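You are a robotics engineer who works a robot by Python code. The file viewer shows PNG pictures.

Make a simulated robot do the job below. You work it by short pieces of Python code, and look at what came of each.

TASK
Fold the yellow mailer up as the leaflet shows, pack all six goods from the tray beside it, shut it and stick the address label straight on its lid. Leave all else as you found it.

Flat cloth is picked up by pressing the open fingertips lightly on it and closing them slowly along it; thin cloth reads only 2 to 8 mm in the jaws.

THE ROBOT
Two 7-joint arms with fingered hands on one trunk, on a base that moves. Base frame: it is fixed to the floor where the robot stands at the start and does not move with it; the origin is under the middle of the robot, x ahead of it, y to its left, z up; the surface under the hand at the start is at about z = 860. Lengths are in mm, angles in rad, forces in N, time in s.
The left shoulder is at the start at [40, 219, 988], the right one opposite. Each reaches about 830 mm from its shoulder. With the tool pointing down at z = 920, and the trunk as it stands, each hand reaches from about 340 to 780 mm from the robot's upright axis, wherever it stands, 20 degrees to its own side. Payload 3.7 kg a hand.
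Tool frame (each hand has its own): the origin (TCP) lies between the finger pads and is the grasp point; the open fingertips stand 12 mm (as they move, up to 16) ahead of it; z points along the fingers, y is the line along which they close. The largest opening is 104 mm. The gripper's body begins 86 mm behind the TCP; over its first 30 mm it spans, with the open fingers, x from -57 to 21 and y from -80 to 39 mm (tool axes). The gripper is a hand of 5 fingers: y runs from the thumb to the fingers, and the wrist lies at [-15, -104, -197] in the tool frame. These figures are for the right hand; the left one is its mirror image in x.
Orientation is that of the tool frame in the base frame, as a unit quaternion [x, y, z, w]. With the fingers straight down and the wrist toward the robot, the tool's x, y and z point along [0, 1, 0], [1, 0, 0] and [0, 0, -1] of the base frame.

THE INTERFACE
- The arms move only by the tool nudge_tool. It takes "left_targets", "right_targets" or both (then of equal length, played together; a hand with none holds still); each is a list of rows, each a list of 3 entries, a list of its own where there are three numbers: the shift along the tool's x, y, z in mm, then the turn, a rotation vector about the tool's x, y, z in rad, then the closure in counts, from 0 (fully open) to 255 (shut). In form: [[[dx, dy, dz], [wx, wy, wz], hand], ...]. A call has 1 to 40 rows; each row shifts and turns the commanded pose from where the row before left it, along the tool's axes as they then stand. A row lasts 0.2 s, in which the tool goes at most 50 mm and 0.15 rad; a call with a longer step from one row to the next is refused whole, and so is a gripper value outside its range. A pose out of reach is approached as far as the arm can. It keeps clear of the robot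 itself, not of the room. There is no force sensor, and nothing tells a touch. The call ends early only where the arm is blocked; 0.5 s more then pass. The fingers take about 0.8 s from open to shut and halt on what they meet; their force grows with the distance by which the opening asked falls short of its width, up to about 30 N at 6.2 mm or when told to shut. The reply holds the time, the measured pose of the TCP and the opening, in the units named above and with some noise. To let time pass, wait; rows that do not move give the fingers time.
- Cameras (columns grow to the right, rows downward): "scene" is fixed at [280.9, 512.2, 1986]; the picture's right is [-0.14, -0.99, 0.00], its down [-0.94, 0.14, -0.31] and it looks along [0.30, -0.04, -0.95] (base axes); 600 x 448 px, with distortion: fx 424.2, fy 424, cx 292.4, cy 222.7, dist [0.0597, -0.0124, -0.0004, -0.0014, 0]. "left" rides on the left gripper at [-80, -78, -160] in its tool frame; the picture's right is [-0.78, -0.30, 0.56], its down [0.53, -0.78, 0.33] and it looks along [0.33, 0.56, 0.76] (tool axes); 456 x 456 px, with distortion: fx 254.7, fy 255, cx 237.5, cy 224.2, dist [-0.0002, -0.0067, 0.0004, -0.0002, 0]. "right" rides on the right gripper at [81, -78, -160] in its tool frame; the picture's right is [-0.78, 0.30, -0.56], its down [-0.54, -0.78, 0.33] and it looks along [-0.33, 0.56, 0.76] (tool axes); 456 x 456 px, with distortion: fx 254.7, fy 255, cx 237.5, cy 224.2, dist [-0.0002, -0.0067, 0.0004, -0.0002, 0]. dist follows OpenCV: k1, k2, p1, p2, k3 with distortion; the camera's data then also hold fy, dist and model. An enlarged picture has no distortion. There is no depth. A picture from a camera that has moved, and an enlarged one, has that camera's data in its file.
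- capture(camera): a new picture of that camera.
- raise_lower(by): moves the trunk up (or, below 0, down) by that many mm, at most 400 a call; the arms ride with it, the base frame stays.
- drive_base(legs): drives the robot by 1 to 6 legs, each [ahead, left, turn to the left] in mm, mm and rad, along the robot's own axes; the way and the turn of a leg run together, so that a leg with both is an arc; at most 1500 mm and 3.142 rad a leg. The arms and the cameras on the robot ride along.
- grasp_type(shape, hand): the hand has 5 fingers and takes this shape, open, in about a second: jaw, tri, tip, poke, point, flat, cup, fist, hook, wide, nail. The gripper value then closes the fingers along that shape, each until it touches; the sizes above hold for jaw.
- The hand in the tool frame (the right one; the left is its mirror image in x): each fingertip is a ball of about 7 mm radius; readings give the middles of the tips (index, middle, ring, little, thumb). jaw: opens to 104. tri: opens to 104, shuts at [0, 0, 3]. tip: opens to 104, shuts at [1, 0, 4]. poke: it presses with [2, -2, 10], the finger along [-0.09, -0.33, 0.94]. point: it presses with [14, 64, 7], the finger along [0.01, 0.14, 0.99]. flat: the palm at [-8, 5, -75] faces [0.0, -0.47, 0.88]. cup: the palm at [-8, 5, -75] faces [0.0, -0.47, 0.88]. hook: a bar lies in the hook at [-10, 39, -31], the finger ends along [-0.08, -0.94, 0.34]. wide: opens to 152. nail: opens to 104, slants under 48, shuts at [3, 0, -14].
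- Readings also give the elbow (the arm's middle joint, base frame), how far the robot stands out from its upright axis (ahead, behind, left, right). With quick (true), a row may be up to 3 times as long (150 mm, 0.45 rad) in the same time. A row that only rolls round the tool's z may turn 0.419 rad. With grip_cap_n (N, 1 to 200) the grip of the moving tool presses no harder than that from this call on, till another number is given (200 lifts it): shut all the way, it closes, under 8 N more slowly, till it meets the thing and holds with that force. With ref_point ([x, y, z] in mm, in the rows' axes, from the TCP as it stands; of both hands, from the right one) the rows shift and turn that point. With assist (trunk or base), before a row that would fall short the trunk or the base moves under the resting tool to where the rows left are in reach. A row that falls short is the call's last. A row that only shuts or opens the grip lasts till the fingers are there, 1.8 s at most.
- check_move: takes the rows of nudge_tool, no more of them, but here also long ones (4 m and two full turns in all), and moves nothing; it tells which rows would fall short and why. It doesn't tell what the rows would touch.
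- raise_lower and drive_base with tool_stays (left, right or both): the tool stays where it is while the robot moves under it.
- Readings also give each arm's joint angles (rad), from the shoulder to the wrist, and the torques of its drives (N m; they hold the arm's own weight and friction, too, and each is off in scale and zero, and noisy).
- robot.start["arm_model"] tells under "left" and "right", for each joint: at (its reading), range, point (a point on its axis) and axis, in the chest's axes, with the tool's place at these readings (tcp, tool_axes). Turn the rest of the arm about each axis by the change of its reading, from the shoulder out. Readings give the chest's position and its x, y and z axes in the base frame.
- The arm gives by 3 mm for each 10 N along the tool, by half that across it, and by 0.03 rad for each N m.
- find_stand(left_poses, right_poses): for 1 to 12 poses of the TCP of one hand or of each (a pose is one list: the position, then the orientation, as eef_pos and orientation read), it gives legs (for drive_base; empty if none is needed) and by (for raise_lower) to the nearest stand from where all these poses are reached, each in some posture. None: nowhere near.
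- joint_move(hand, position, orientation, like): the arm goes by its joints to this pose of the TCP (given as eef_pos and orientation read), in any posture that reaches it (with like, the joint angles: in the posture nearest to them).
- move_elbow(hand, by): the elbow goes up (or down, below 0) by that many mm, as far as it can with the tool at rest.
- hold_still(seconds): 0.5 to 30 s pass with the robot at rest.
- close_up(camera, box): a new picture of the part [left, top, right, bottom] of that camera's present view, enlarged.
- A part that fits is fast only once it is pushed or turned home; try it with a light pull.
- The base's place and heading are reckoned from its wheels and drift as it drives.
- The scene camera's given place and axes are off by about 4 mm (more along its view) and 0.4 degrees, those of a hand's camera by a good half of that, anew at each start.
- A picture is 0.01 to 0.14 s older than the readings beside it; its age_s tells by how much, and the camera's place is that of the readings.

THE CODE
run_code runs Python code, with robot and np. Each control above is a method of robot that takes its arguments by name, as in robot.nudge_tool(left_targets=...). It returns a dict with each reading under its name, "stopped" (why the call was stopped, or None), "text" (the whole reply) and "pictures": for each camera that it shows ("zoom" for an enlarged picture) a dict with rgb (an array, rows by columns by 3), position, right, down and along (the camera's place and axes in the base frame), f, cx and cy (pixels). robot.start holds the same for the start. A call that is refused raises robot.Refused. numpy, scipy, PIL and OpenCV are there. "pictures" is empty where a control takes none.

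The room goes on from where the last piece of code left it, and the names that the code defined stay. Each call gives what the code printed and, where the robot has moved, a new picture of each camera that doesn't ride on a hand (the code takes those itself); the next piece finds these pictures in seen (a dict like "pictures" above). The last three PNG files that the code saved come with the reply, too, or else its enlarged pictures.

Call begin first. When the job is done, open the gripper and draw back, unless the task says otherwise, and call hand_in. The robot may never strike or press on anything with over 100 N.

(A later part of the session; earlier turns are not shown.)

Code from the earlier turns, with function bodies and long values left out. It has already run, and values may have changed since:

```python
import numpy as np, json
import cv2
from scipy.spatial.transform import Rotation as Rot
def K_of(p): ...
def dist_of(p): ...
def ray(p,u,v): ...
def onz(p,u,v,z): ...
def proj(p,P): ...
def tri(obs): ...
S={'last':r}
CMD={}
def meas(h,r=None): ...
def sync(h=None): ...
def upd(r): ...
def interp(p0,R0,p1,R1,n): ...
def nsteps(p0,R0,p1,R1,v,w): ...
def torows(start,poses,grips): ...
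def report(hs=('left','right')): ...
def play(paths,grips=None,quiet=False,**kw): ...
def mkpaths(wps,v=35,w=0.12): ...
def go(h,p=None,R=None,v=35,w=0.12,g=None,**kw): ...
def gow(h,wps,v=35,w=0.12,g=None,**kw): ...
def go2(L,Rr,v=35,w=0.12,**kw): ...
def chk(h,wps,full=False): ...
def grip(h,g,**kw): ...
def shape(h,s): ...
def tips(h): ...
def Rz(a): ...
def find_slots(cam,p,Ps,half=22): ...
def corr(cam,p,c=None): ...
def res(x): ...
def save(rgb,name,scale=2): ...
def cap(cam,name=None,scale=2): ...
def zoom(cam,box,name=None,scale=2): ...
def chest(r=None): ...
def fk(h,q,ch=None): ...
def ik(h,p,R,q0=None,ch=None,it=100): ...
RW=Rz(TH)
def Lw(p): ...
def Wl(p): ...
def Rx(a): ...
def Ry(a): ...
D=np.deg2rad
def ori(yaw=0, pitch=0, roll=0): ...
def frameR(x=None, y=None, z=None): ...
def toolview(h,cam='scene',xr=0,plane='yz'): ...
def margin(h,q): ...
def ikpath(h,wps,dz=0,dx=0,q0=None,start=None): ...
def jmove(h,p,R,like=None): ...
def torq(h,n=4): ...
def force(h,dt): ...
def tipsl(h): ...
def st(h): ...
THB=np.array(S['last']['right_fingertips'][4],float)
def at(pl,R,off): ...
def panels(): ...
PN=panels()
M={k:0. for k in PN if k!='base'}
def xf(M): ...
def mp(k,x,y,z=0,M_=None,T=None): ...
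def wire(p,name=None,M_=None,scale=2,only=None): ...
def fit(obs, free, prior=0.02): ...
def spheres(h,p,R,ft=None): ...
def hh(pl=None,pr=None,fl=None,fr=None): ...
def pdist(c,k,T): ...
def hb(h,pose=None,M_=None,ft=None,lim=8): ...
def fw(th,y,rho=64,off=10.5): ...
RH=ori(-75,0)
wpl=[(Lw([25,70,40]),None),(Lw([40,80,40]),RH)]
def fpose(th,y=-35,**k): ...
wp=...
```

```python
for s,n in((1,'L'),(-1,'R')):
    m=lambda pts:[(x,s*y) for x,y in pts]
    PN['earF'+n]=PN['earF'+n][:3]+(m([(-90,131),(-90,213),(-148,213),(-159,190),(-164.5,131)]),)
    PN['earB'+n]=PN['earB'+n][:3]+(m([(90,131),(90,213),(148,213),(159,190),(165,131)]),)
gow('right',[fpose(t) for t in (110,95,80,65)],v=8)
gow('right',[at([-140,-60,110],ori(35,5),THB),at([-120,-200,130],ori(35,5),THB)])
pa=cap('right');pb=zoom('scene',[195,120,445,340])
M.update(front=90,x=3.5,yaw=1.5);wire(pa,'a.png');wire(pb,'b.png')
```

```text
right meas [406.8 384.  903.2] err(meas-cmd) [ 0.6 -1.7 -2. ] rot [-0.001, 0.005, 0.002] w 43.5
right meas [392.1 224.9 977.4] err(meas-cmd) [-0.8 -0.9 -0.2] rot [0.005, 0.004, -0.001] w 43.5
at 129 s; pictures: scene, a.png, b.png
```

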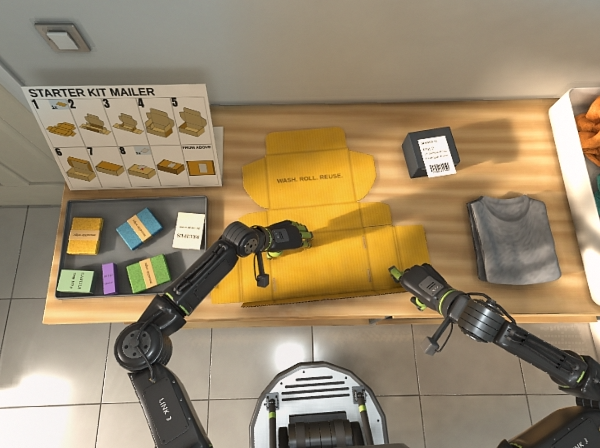

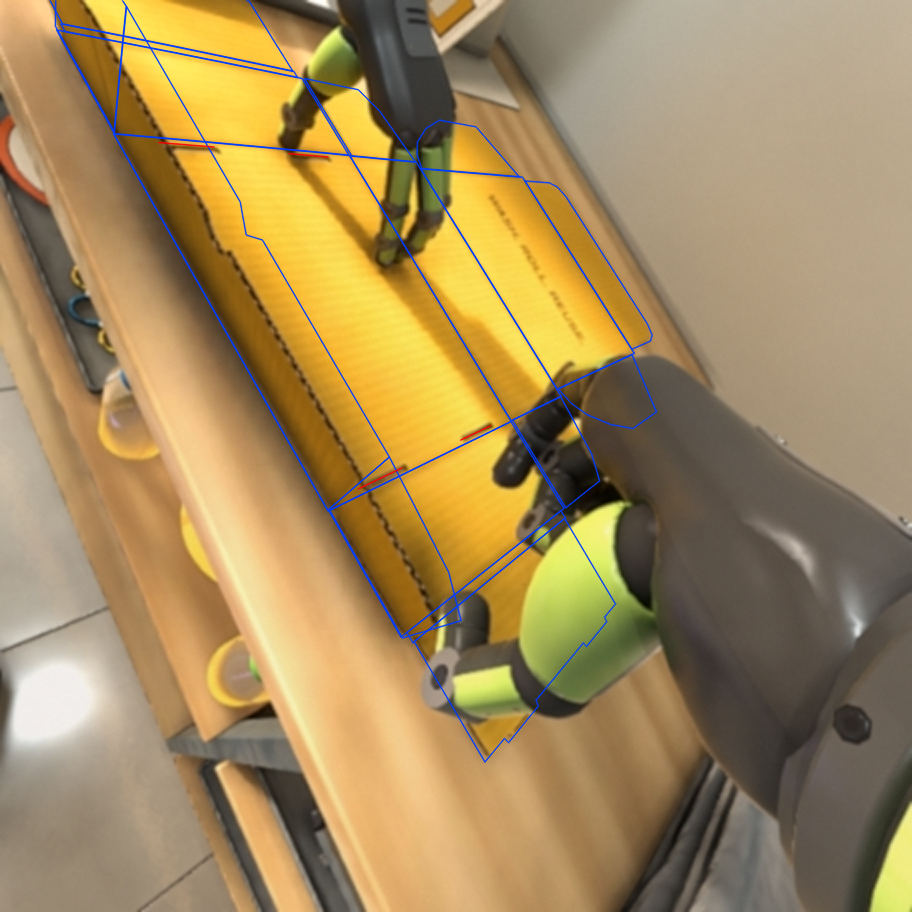

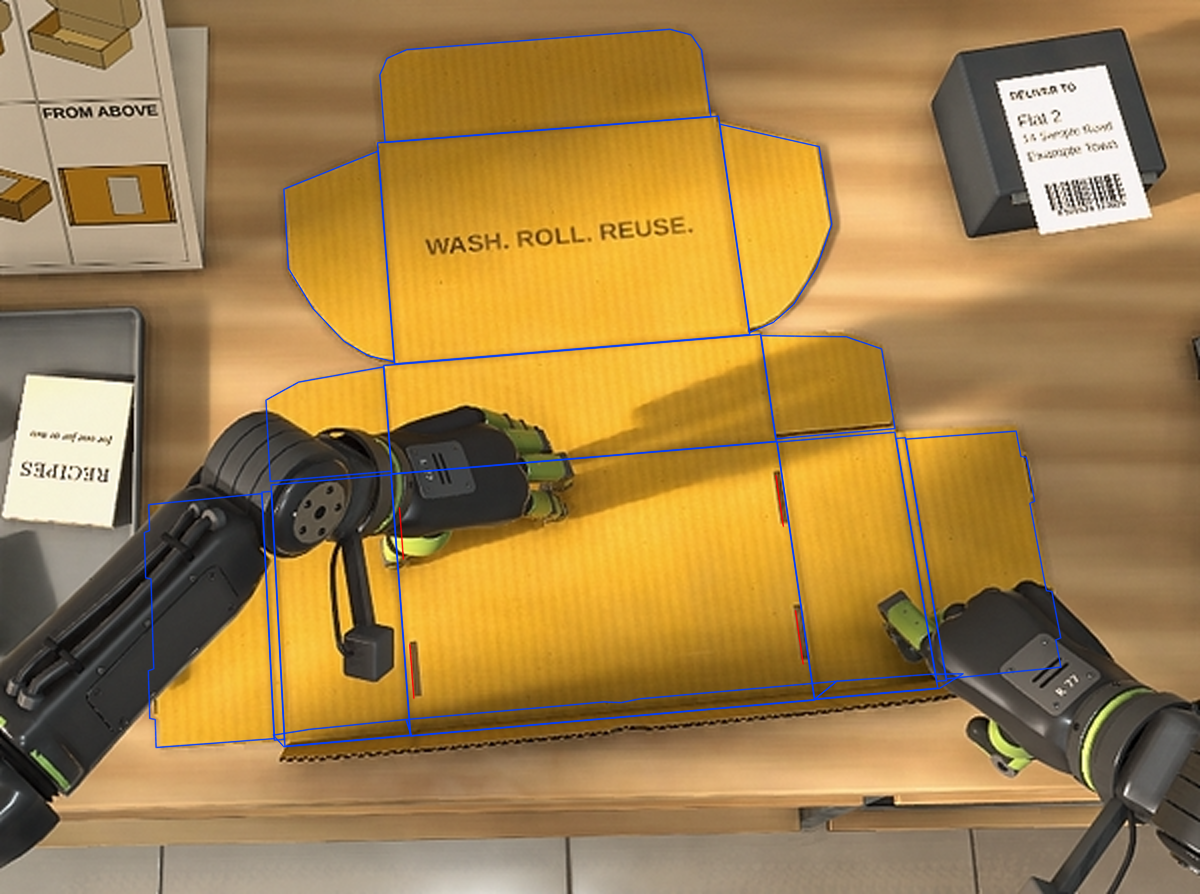

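```python
fit([(pb,778,471,'base',64.3,-127.5),(pb,783,523,'base',28.5,-127.5),(pb,799,605,'base',-28.5,-127.5),(pb,805,659,'base',-64.3,-127.5),(pb,417,696,'base',-64.3,127.5),(pb,413,642,'base',-28.5,127.5),
 (pb,632,727,'front',-155,0,-1.5),(pa,226,250,'front',-158,0,-1.5)],['x','y','yaw','front'])
wp=[at([-140,-50,110],ori(30,5),THB),fpose(62),fpose(72)]
if chk('right',wp+[fpose(t) for t in (100,122,140)]):
    gow('right',wp,v=25)
    gow('right',[fpose(t,rho=63) for t in (85,100,115,128,139)],v=7,w=0.05)
    print(tipsl('right')[4],fw(139,-35,rho=63))
    pa=cap('right');pb=zoom('scene',[195,120,445,340]);M['front']=136;wire(pb,'c.png')
    gow('right',[fpose(t) for t in (125,110,95,80,70)],v=8)
    gow('right',[at([-140,-60,110],ori(35,5),THB),at([-120,-200,130],ori(35,5),THB)])
    pa=cap('right');pb=zoom('scene',[195,120,445,340])
    M.update(front=88);wire(pa,'a.png');wire(pb,'b.png')
```

```text
{'x': 5.3, 'y': -3.6, 'yaw': 2.1, 'front': 77.5} res [0.6 2.2 0.2 1.5 1.4 0.8 1.8 4.3]
right every row is in reach
right meas [415.8 378.8 907.8] err(meas-cmd) [-0.7 -0.4 -0.8] rot [0.002, -0.003, -0.003] w 43.5
right meas [484.3 376.  896.8] err(meas-cmd) [-1.3  0.7 -0.6] rot [0.004, -0.0, -0.003] w 43.5
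[-41.9 -39.4  51.2] [-40.7 -40.3  52.3]
right meas [415.5 378.1 907.3] err(meas-cmd) [ 0.9 -1.2 -0.4] rot [-0.001, -0.001, 0.002] w 43.5
right meas [392.7 224.6 976.7] err(meas-cmd) [-0.2 -1.2 -0.9] rot [0.006, 0.001, -0.001] w 43.5
at 143 s; pictures: scene, c.png, a.png, b.png
```

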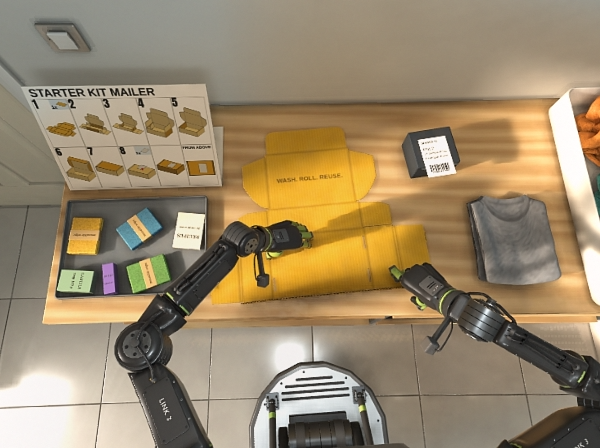

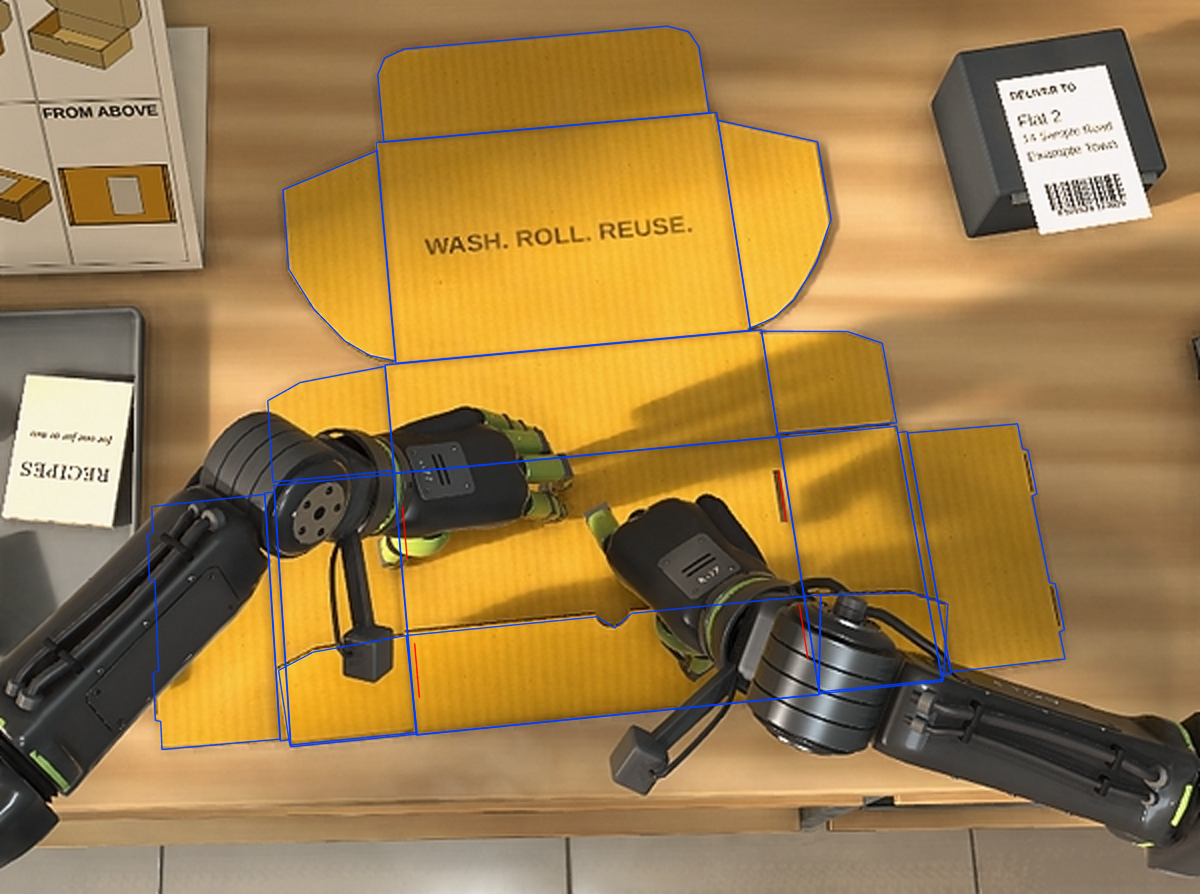

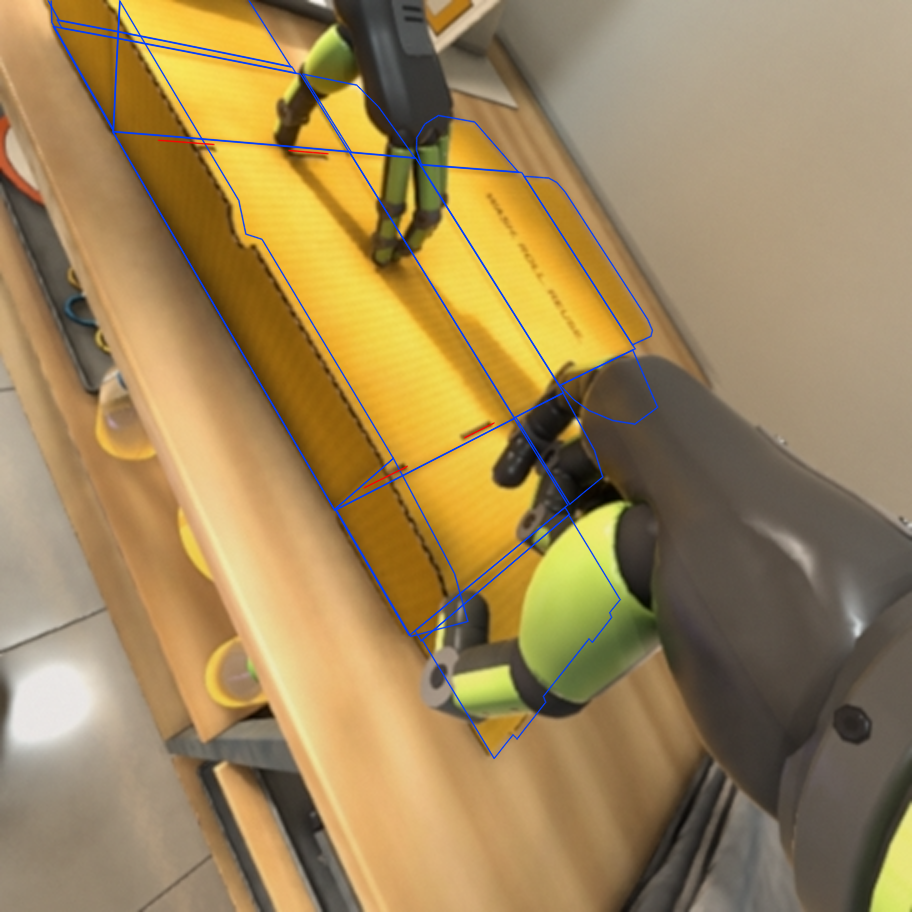

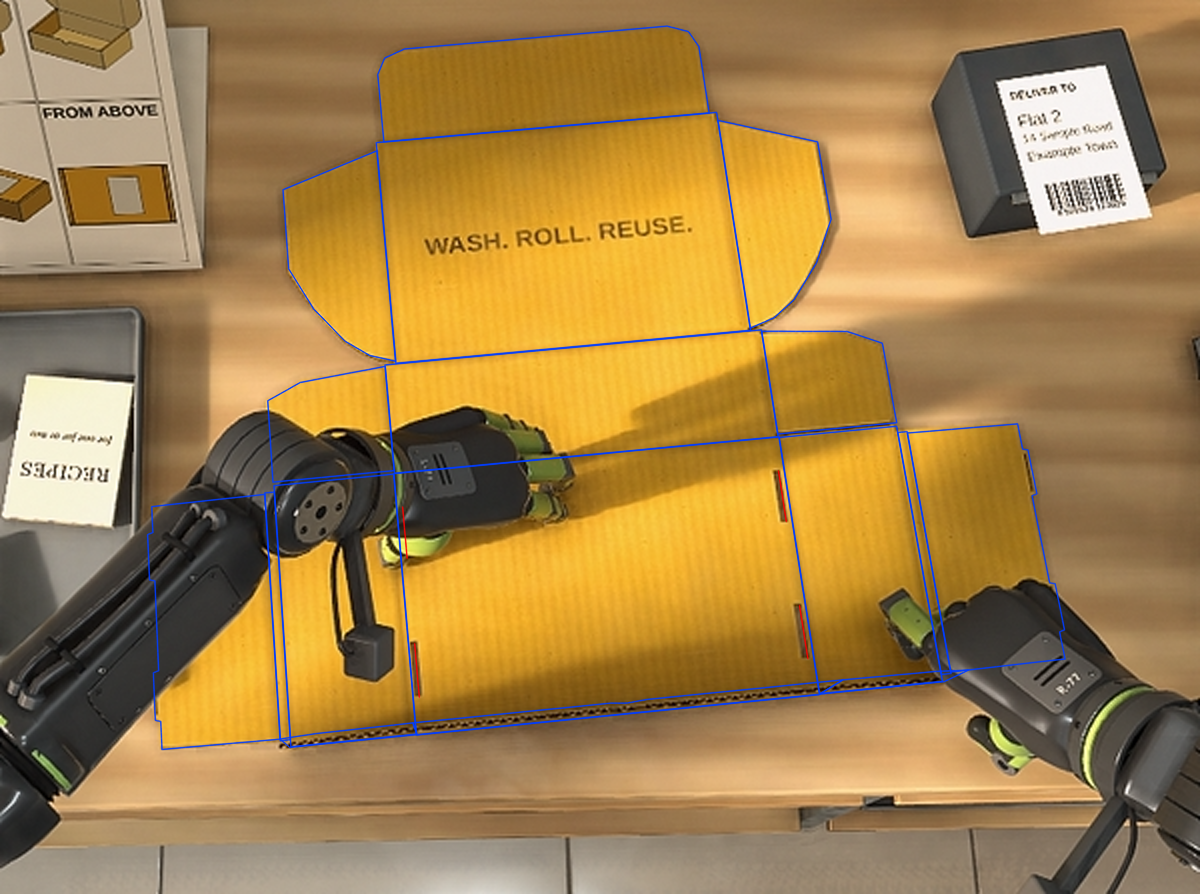

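```python
M['front']=86
go('right',Lw([-80,-260,200]),ori(35,5))
go('left',Lw([40,80,8]),v=3)
p0=np.array([40,80,8.]);dR=Rz(D(-2.1))
p1=np.array([-30,-45,0])+dR.apply(p0-np.array([M['x'],M['y'],0]))
go('left',Lw(p1),ori(-77.1,0),v=6)
st('left')
M.update(x=-30,y=-45,yaw=0)
pb=zoom('scene',[195,120,485,340]);wire(pb,'b.png')
```

```text
right meas [ 401.   147.3 1059.5] err(meas-cmd) [-0.6 -1.3 -0.5] rot [0.006, 0.001, -0.001] w 43.5
left meas [553.  476.4 874.5] err(meas-cmd) [ 2.8 -0.7  6.5] rot [-0.019, -0.012, 0.004] w 88.7
left meas [517.6 439.  873.7] err(meas-cmd) [3.2 1.8 5.7] rot [-0.015, -0.009, 0.011] w 93.6
left tcp [10.8 39.3 13.7] cmd [ 7.7 37.2  8. ] rot [-0.015, -0.01, 0.011] w 93.6 tips [[19, -16, 11], [35, -13, 11], [52, -10, 15], [66, -5, 35], [-3, 95, 11]]
at 150 s; pictures: scene, b.png
```

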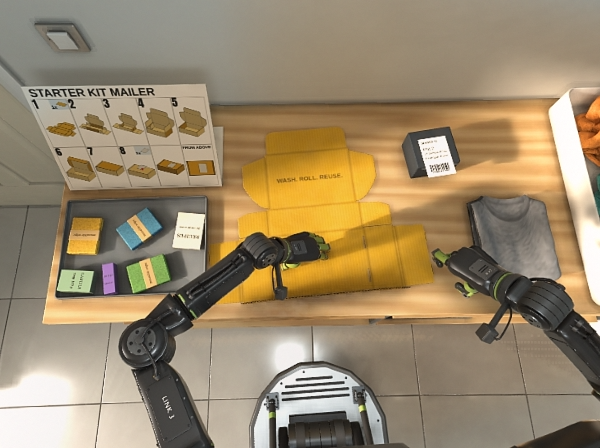

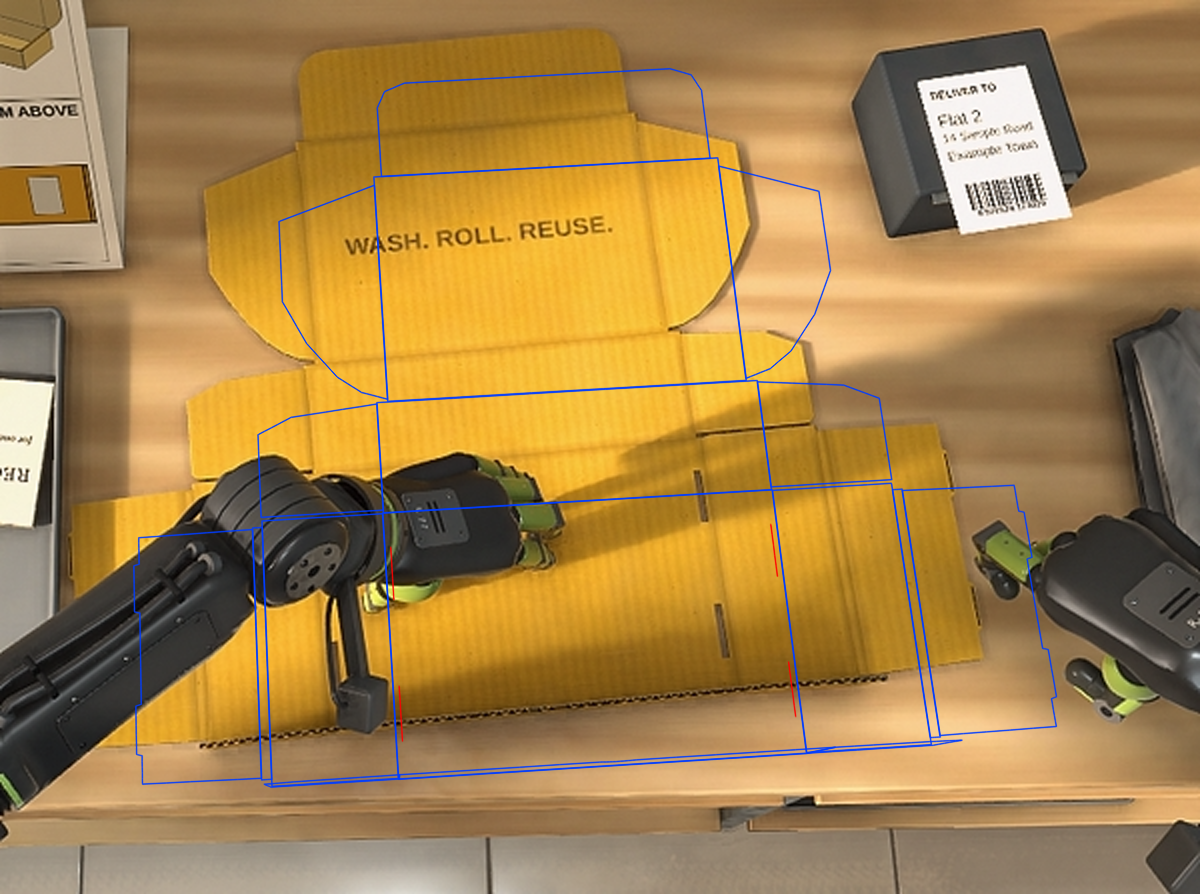

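```python
M.update(x=5.3,y=-3.0,yaw=2.1)
go('left',Lw([10,37,60]),v=15,quiet=True);go('left',Lw([20,150,190]),ori(-40,0))
r=upd(robot.drive_base(legs=[[75,0,0]]));sync();print(r['stopped'],r['robot x, y, heading'],r['chest position'])
SLOTS=[(46.4,127.3),(-46.4,127.3),(46.4,-127.9),(-46.4,-127.9)]
def slotobs(cam):
    Ps=[Lw(mp('base',*s)) for s in SLOTS]
    o=find_slots(cam,cap(cam),Ps)
    out={}
    for c,i,z,uv,_ in o: out[i]=Wl(onz(corr(cam,z),*uv,863))
    return out
ss=slotobs('scene');print(ss)
wp=[(Lw([20,-200,170]),ori(35,0))];gow('right',wp)
sr=slotobs('right');print(sr)
go('left',Lw([30,190,170]),ori(-35,0))
sl=slotobs('left');print(sl)
ss=slotobs('scene');print(ss)
```

```text
left meas [ 536.2  549.5 1050.6] err(meas-cmd) [-0.   1.   0.6] rot [-0.002, -0.001, -0.003] w 93.8
None [75.4, 442.3, -0.08] [76.7, 442.2, 1160.8]
scene 0 5.0 5.75 168
scene 1 6.0 5.75 154
scene 2 5.5 7.25 173
{0: array([ 47. , 125.6,   3. ]), 1: array([-44.7, 122.5,   3. ]), 2: array([  56.2, -128.4,    3. ])}
right meas [ 505.3  201.5 1031.2] err(meas-cmd) [-1.   1.7  1.2] rot [0.003, 0.001, -0.002] w 43.5
right 0 1.5 -1.75 246
right 2 1.0 0.5 195
{0: array([ 47. , 123.3,   3. ]), 2: array([  56. , -128.4,    3. ])}
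left meas [ 548.6  588.1 1028.8] err(meas-cmd) [-1.   0.6 -1.2] rot [-0.001, 0.002, 0.002] w 93.8
left 0 -1.75 1.75 174
left 1 0.25 1.5 175
left 2 -1.25 6.0 213
{0: array([ 46.4, 126.7,   3. ]), 1: array([-44.7, 123.2,   3. ]), 2: array([  56.1, -125.2,    3. ])}
scene 0 5.0 5.75 165
scene 1 6.0 5.75 155
scene 2 5.5 7.25 172
{0: array([ 47. , 125.6,   3. ]), 1: array([-44.7, 122.5,   3. ]), 2: array([  56.2, -128.4,    3. ])}
at 161 s; pictures: scene, 237_zoom.png, 238_zoom.png, 239_zoom.png
```

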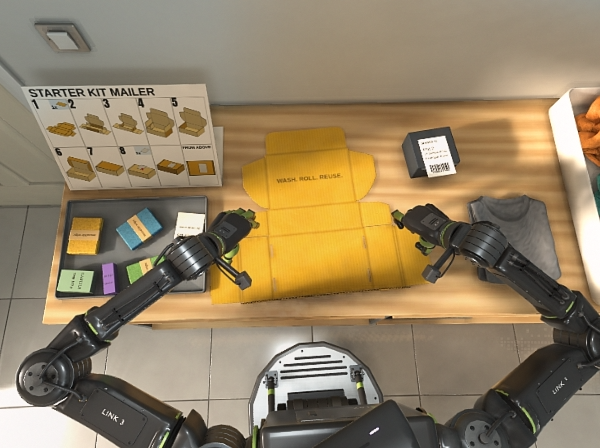

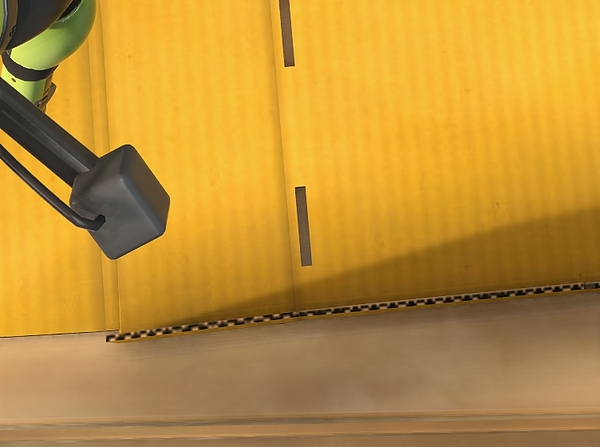

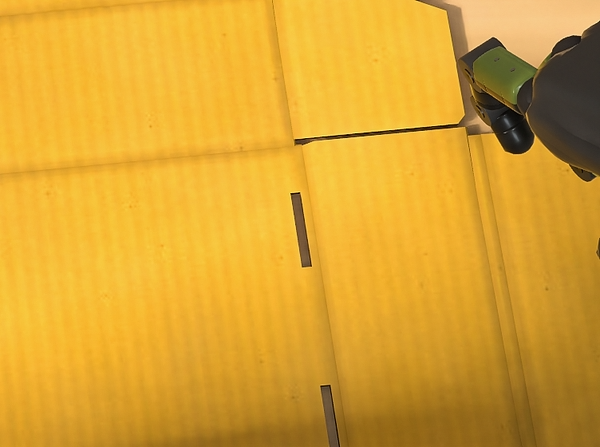

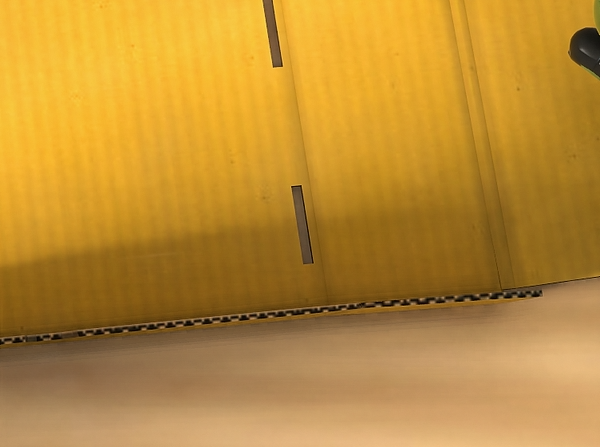

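```python
M.update(x=5.2,y=-3.1,yaw=2.07,z=2.5)
def press(h,pl,R,F=15,z0=25,step=2,zmin=-2,v=5):
    go(h,Lw([pl[0],pl[1],z0]),R,v=12,quiet=True);t0=torq(h,2);z=z0;f=np.zeros(3)
    while z>zmin:
        z-=step if (f[2]<-2 or z<17) else 4
        go(h,Lw([pl[0],pl[1],z]),v=v,quiet=True);f=force(h,torq(h,1)-t0)
        if f[2]<-F: break
    print('press',h,'z',z,'F',f);st(h)
RH=ori(-25,0)
wpl=[(Lw([0,10,130]),RH),(Lw([0,10,40]),RH)]
print(hb('left',(Lw([0,10,13]),RH),dict(M,back=110,lid=15),lim=20))
if chk('left',wpl):
    gow('left',wpl,g=90);press('left',[0,10],RH,16)
Rk=ori(54,5)
pt=mp('dustR',196,-184)
wp=[at([pt[0],pt[1],60],Rk,THB),at([pt[0],pt[1],16],Rk,THB)]
if chk('right',wp):
    gow('right',wp);st('right');print(S['last']['right_joint angles'])
    pa=cap('right');wire(pa,'a.png')
```

```text
{'base': (0, 21), 'back': (2, 28), 'lid': (5, 7), 'tuck': (13, 1), 'table': (2, 21)}
left every row is in reach
left meas [505.4 411.4 898.3] err(meas-cmd) [ 1.1  0.6 -1.7] rot [0.006, 0.001, 0.0] w 66.6
press left z 5 F [  1.   -1.7 -18.2]
left tcp [ 1.2 10.3 13.8] cmd [ 0. 10.  5.] rot [0.001, -0.004, 0.0] w 65.0 tips [[35, -11, 10], [41, 3, 11], [50, 17, 14], [57, 31, 26], [-36, 29, 10]]
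right every row is in reach
right meas [714.7 224.7 864.2] err(meas-cmd) [-0.5 -0.8  0.6] rot [0.004, -0.001, -0.002] w 43.5
right tcp [ 225.5 -157.4    4.2] cmd [ 225.9 -156.5    3.6] rot [0.004, -0.001, -0.002] w 43.5 tips [[241, -135, 21], [228, -170, 51], [239, -181, 59], [247, -190, 66], [207, -180, 16]]
[1.145, 0.449, -0.956, 0.876, 1.497, -1.049, -0.763]
at 174 s; pictures: scene, a.png
```

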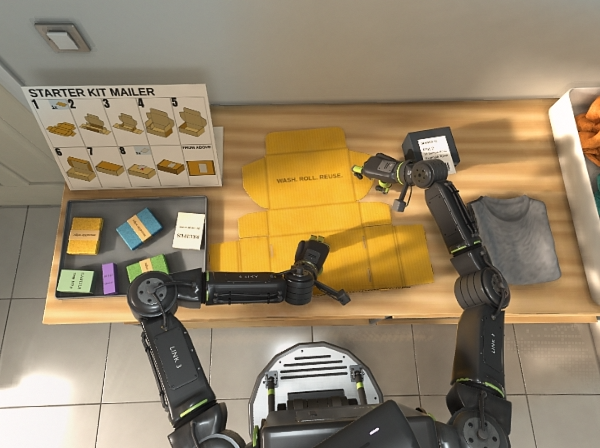

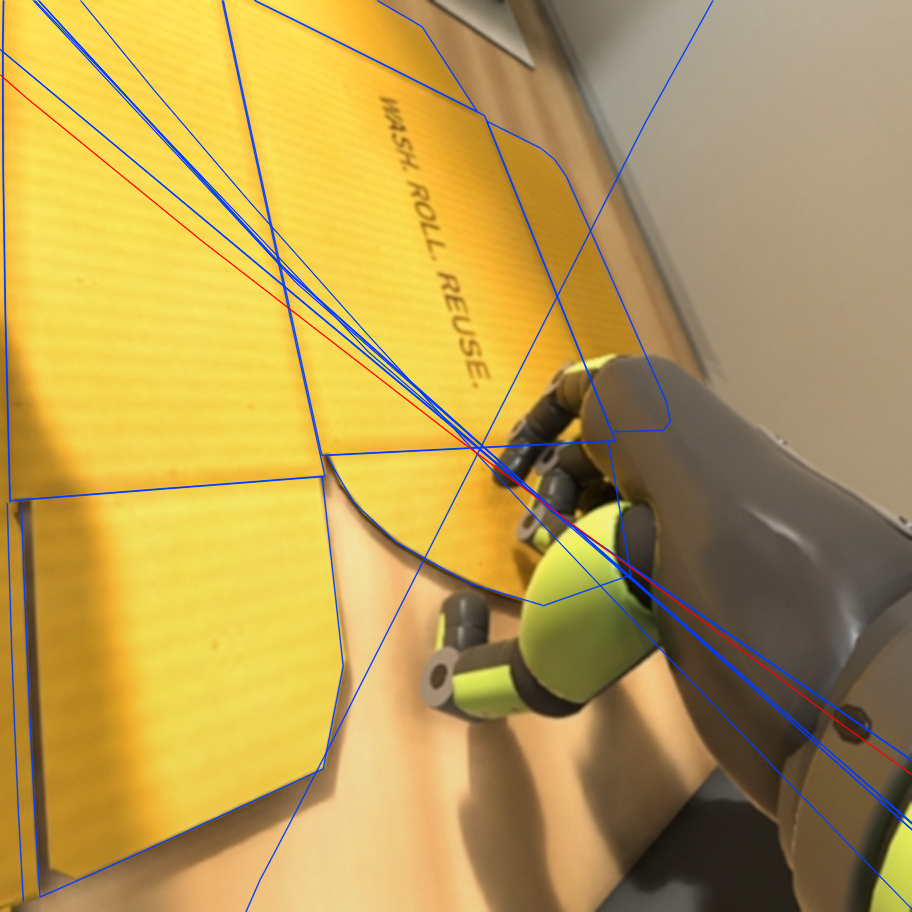

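```python
def wire(p,name=None,M_=None,scale=2,only=None):
    T=xf(M_ or M);im=cv2.resize(p['rgb'],None,fx=scale,fy=scale,interpolation=cv2.INTER_CUBIC)
    def seg(a,b,col):
        Pw=np.array([Lw(a+(b-a)*s) for s in np.linspace(0,1,9)]);d=Pw-p['position']
        ok=(d@p['along'])/np.linalg.norm(d,axis=1)>0.5
        if ok.sum()<2: return
        uv=(proj(p,Pw[ok])+0.5)*scale-0.5
        if np.abs(uv).max()<1e5: cv2.polylines(im,[np.round(uv*8).astype(np.int32)],False,col,1,cv2.LINE_AA,3)
    for k,(par,hp,ax,poly) in PN.items():
        if only and k not in only: continue
        V=[mp(k,x,y,T=T) for x,y in poly]
        for a,b in zip(V,V[1:]+V[:1]): seg(a,b,(0,60,255))
    for sx in(1,-1):
        for sy in(1,-1): seg(mp('base',sx*28.5,sy*127.5,T=T),mp('base',sx*64.3,sy*127.5,T=T),(255,0,0))
    if name: save(im,name,1)
    return im
Rk=ori(54,7);t0=torq('right',2)
for z in (12,9,7,5,3):
    gow('right',[at([pt[0],pt[1],z],Rk,THB)],v=3,quiet=True);f=force('right',torq('right',1)-t0)
    print(z,tipsl('right')[[0,4]].ravel(),f)
    if f[2]<-3: break
zc=z
dirn=np.array([np.cos(D(54)),np.sin(D(54)),0])
for s in (6,11,16):
    gow('right',[at(np.array([pt[0],pt[1],zc])+dirn*s,Rk,THB)],v=3,quiet=True);f=force('right',torq('right',1)-t0)
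    print(s,tipsl('right')[[0,4]].ravel(),f)
zoom('right',[180,190,340,370],'a.png')
```

```text
12 [ 241.1 -134.9   19.1  207.7 -179.6   12.8] [ 0.4  0.3 -0.1]
9 [ 240.8 -134.1   15.7  207.5 -178.9    9.2] [ 1.1  0.4 -0.8]
7 [ 241.6 -134.9   12.7  208.2 -179.6    6.4] [ 0.4  1.1 -1.5]
5 [ 241.2 -134.9   12.6  207.8 -179.7    6.3] [ 0.3 -0.3 -3.5]
6 [ 244.8 -130.9   13.9  211.4 -175.7    7.6] [ 1.9  1.9 -4.7]
11 [ 247.  -125.7   13.9  211.8 -172.1    8. ] [ 1.5  1.4 -3.8]
16 [ 249.1 -122.5   14.3  213.4 -168.5    8.1] [ 3.5  5.  -4.5]
at 180 s; pictures: scene, a.png
```

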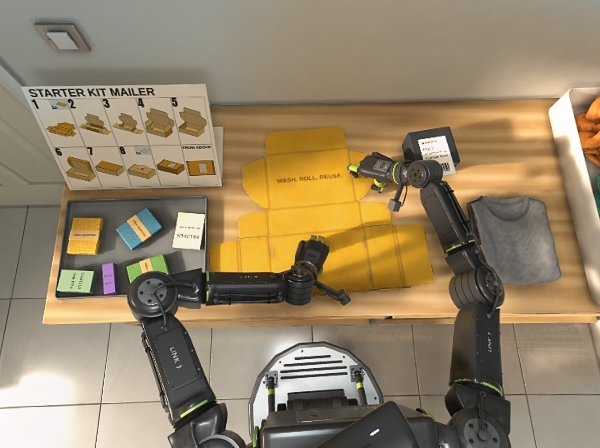

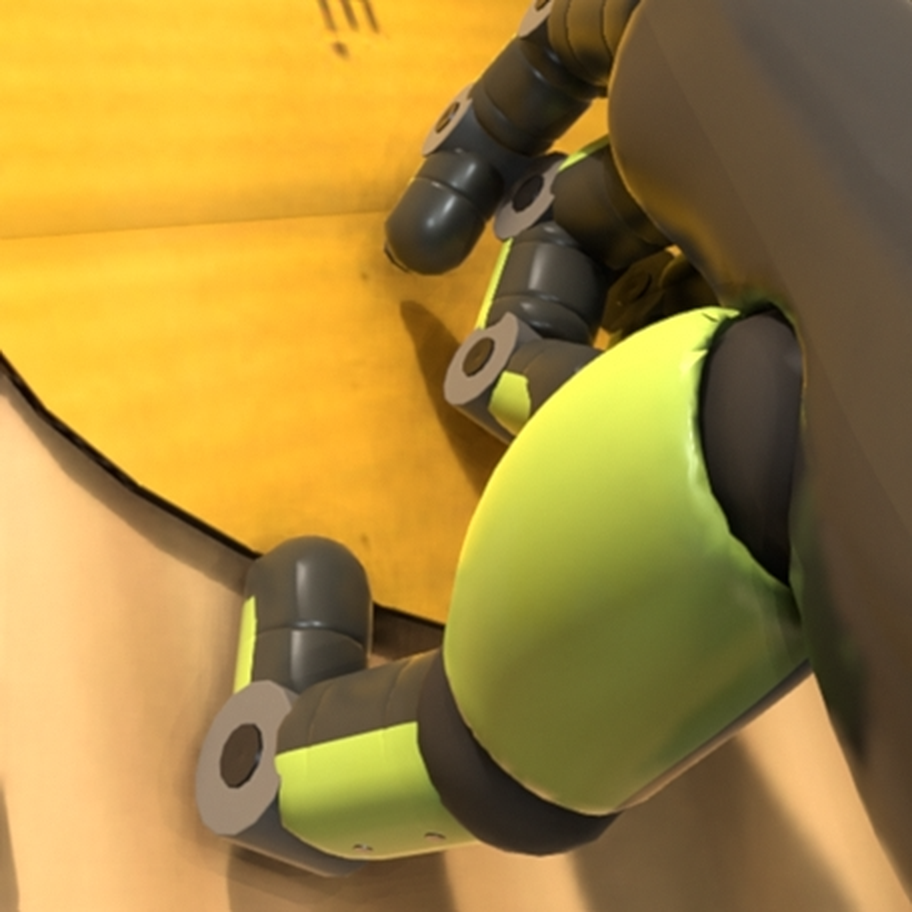

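```python
base_xy=np.array([pt[0],pt[1],0])
for s,z,pit in ((17,10,10),(17,14,16),(18,19,24)):
    gow('right',[at(base_xy+dirn*s+[0,0,z],ori(54,pit),THB)],v=2,w=0.04,quiet=True);f=force('right',torq('right',1)-t0)
    print(s,tipsl('right')[[0,4]].ravel(),f)
zoom('right',[120,130,360,370],'a.png')
cap('left','b.png')
```

```text
17 [ 248.9 -123.4   19.7  215.  -170.5   11.1] [ 1.9  3.3 -0. ]
17 [ 249.6 -122.9   29.1  216.5 -166.7   14.6] [2.  3.4 0.7]
18 [ 250.6 -123.8   42.8  219.2 -165.6   20.7] [-1.9 -1.5  0.4]
at 183 s; pictures: scene, a.png, b.png
```

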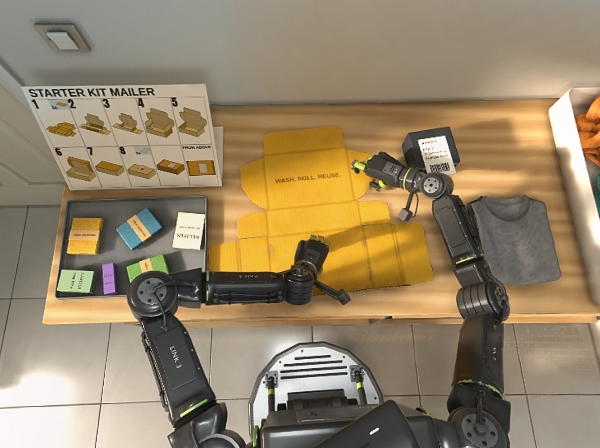

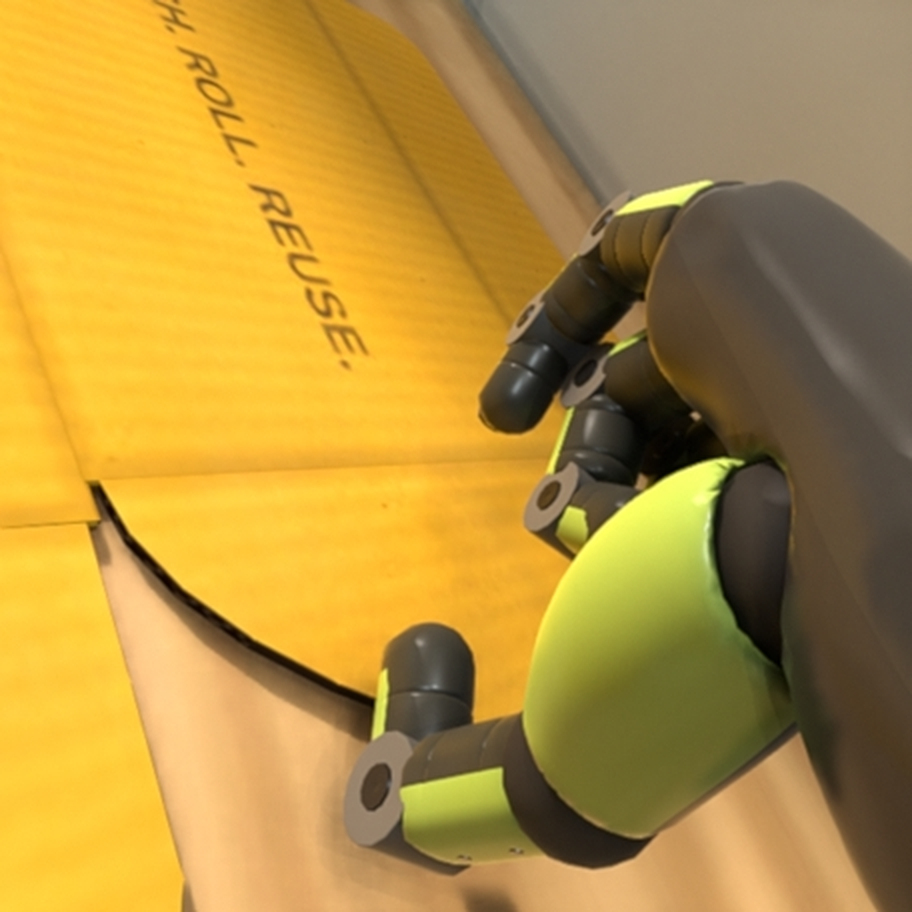

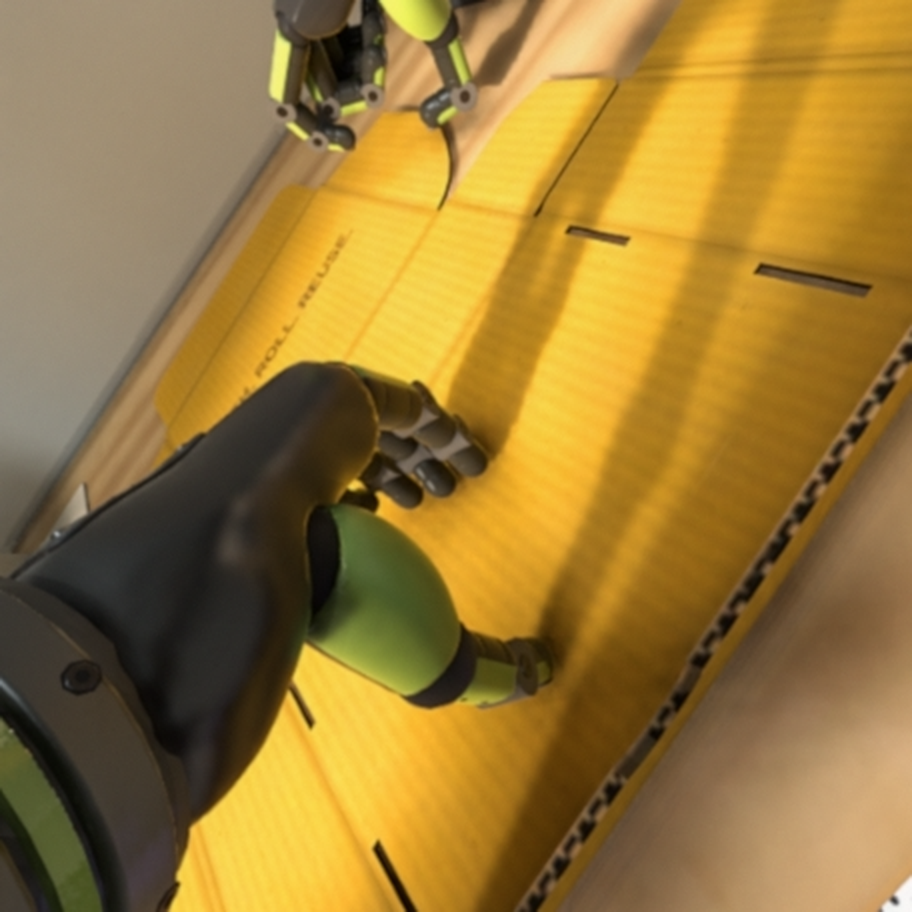

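```python
gow('right',[at([200,-200,50],ori(54,20),THB),at([130,-240,90],ori(54,20),THB)],v=20)
go('left',Lw([0,10,40]),v=10,quiet=True);go('left',Lw([-20,40,150]),ori(-15,0))
def refit_slots(use=None):
    ss=slotobs('scene')
    if use: ss={k:v for k,v in ss.items() if k in use}
    print(ss)
    if len(ss)<2: print('too few');return
    A=np.array([SLOTS[i] for i in ss]);B=np.array([ss[i][:2] for i in ss])
    a=A-A.mean(0);b=B-B.mean(0);th=np.arctan2((a[:,0]*b[:,1]-a[:,1]*b[:,0]).sum(),(a*b).sum())
    R2=np.array([[np.cos(th),-np.sin(th)],[np.sin(th),np.cos(th)]]);t=B.mean(0)-R2@A.mean(0)
    M.update(x=float(t[0]),y=float(t[1]),yaw=float(np.degrees(th)));print(t,np.degrees(th),np.abs(A@R2.T+t-B).max())
refit_slots()
pb=zoom('scene',[195,120,445,340]);wire(pb,'b.png')
pa=cap('left');wire(pa,'a.png')
```

```text
right meas [634.8 173.7 945.7] err(meas-cmd) [ 0.7 -0.2 -0. ] rot [0.002, -0.002, 0.002] w 42.5
left meas [ 486.3  442.2 1009.9] err(meas-cmd) [-0.7 -0.2 -0.1] rot [0.001, -0.002, -0.001] w 67.2
scene 0 4.75 7.25 160
scene 2 9.0 8.75 167
{0: array([ 46.6, 126.9,   3. ]), 2: array([  59.4, -126.9,    3. ])}
[ 6.7 -2. ] 2.8850889172296266 0.5344339191901213
at 188 s; pictures: scene, b.png, a.png
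```

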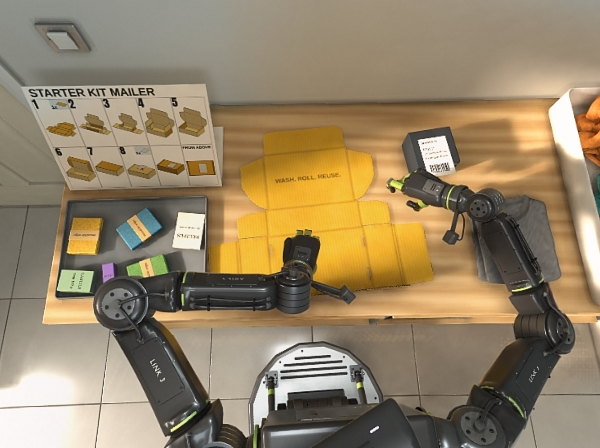

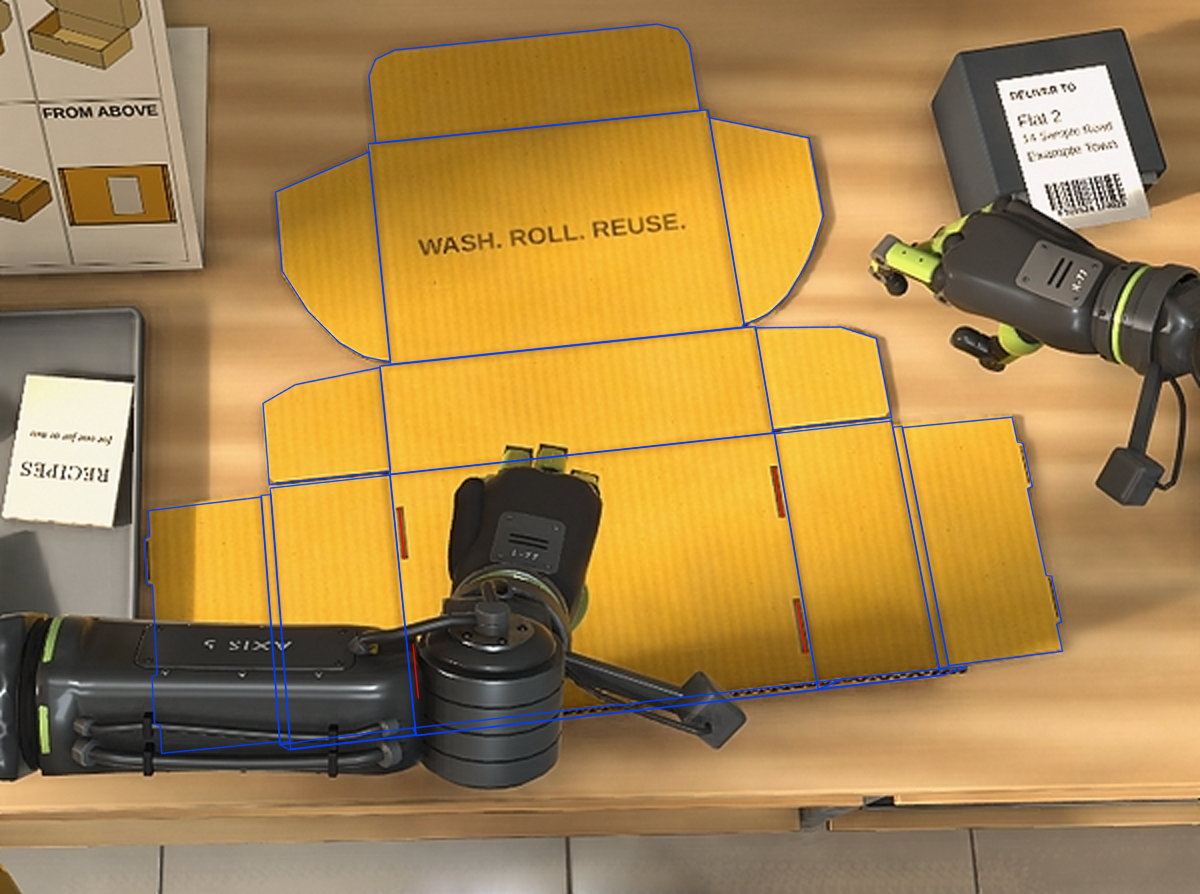

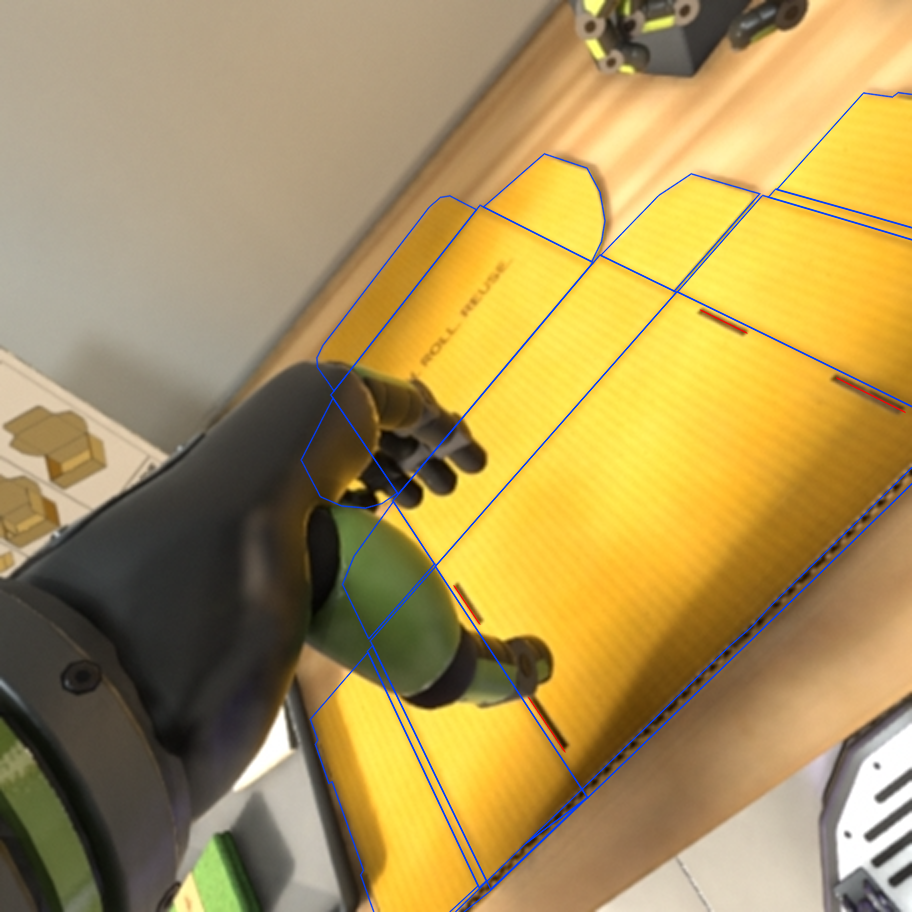

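```python
M['front']=87.5
pg=mp('front',-88-48,25,-1.5);Rg=ori(M['yaw'],-2.5)
print(pg)
wp=[(Lw(pg+[0,0,60]),Rg),(Lw(pg),Rg)]
def rot_about(P,R,c,rv):
    Q=RW*Rot.from_rotvec(rv)*RW.inv();cw=Lw(c);return (cw+Q.apply(P-cw),Q*R)
P1=rot_about(Lw(pg),Rg,[340,120,0],[0,D(7),0])
P1=rot_about(*P1,[100,120,20],[D(-5),0,0])
P1=rot_about(*P1,[340,120,0],[0,0,D(-2.9)]);P1=(P1[0]+RW.apply([-10,-25,0]),P1[1])
print(Wl(P1[0]))
if chk('left',wp+[P1]):
    gow('left',wp,v=20,g=150);grip('left',255,grip_cap_n=20);st('left')
    go('left',Lw(pg+[0,0,8]),v=4,quiet=True)
    gow('left',[P1],v=8,w=0.03);st('left')
    pa=cap('right','a.png');pb=zoom('scene',[195,120,445,340],'b.png')
```

```text
[-86.1  18.3  50.4]
[-91.   22.1 110.5]
left every row is in reach
left meas [417.6 426.2 909.8] err(meas-cmd) [-1.7 -0.2 -0.6] rot [-0.001, 0.002, -0.002] w 42.2
left meas [417.5 426.3 909.8] err(meas-cmd) [-1.8 -0.1 -0.6] rot [-0.001, 0.002, -0.003] w 0.0
left tcp [-87.9  18.1  49.8] cmd [-86.1  18.3  50.4] rot [-0.001, 0.002, -0.003] w 0.0 tips [[-82, 12, 47], [-83, 29, 45], [-82, 47, 49], [-85, 61, 62], [-95, 18, 47]]
left meas [412.8 430.4 969.8] err(meas-cmd) [-1.9 -0.2 -0.7] rot [0.0, -0.003, 0.009] w 0.0
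left tcp [-92.9  21.7 109.8] cmd [-91.   22.1 110.5] rot [0.001, -0.003, 0.009] w 0.0 tips [[-86, 17, 105], [-87, 31, 104], [-89, 49, 108], [-89, 65, 118], [-99, 19, 108]]
at 195 s; pictures: scene, a.png, b.png
```

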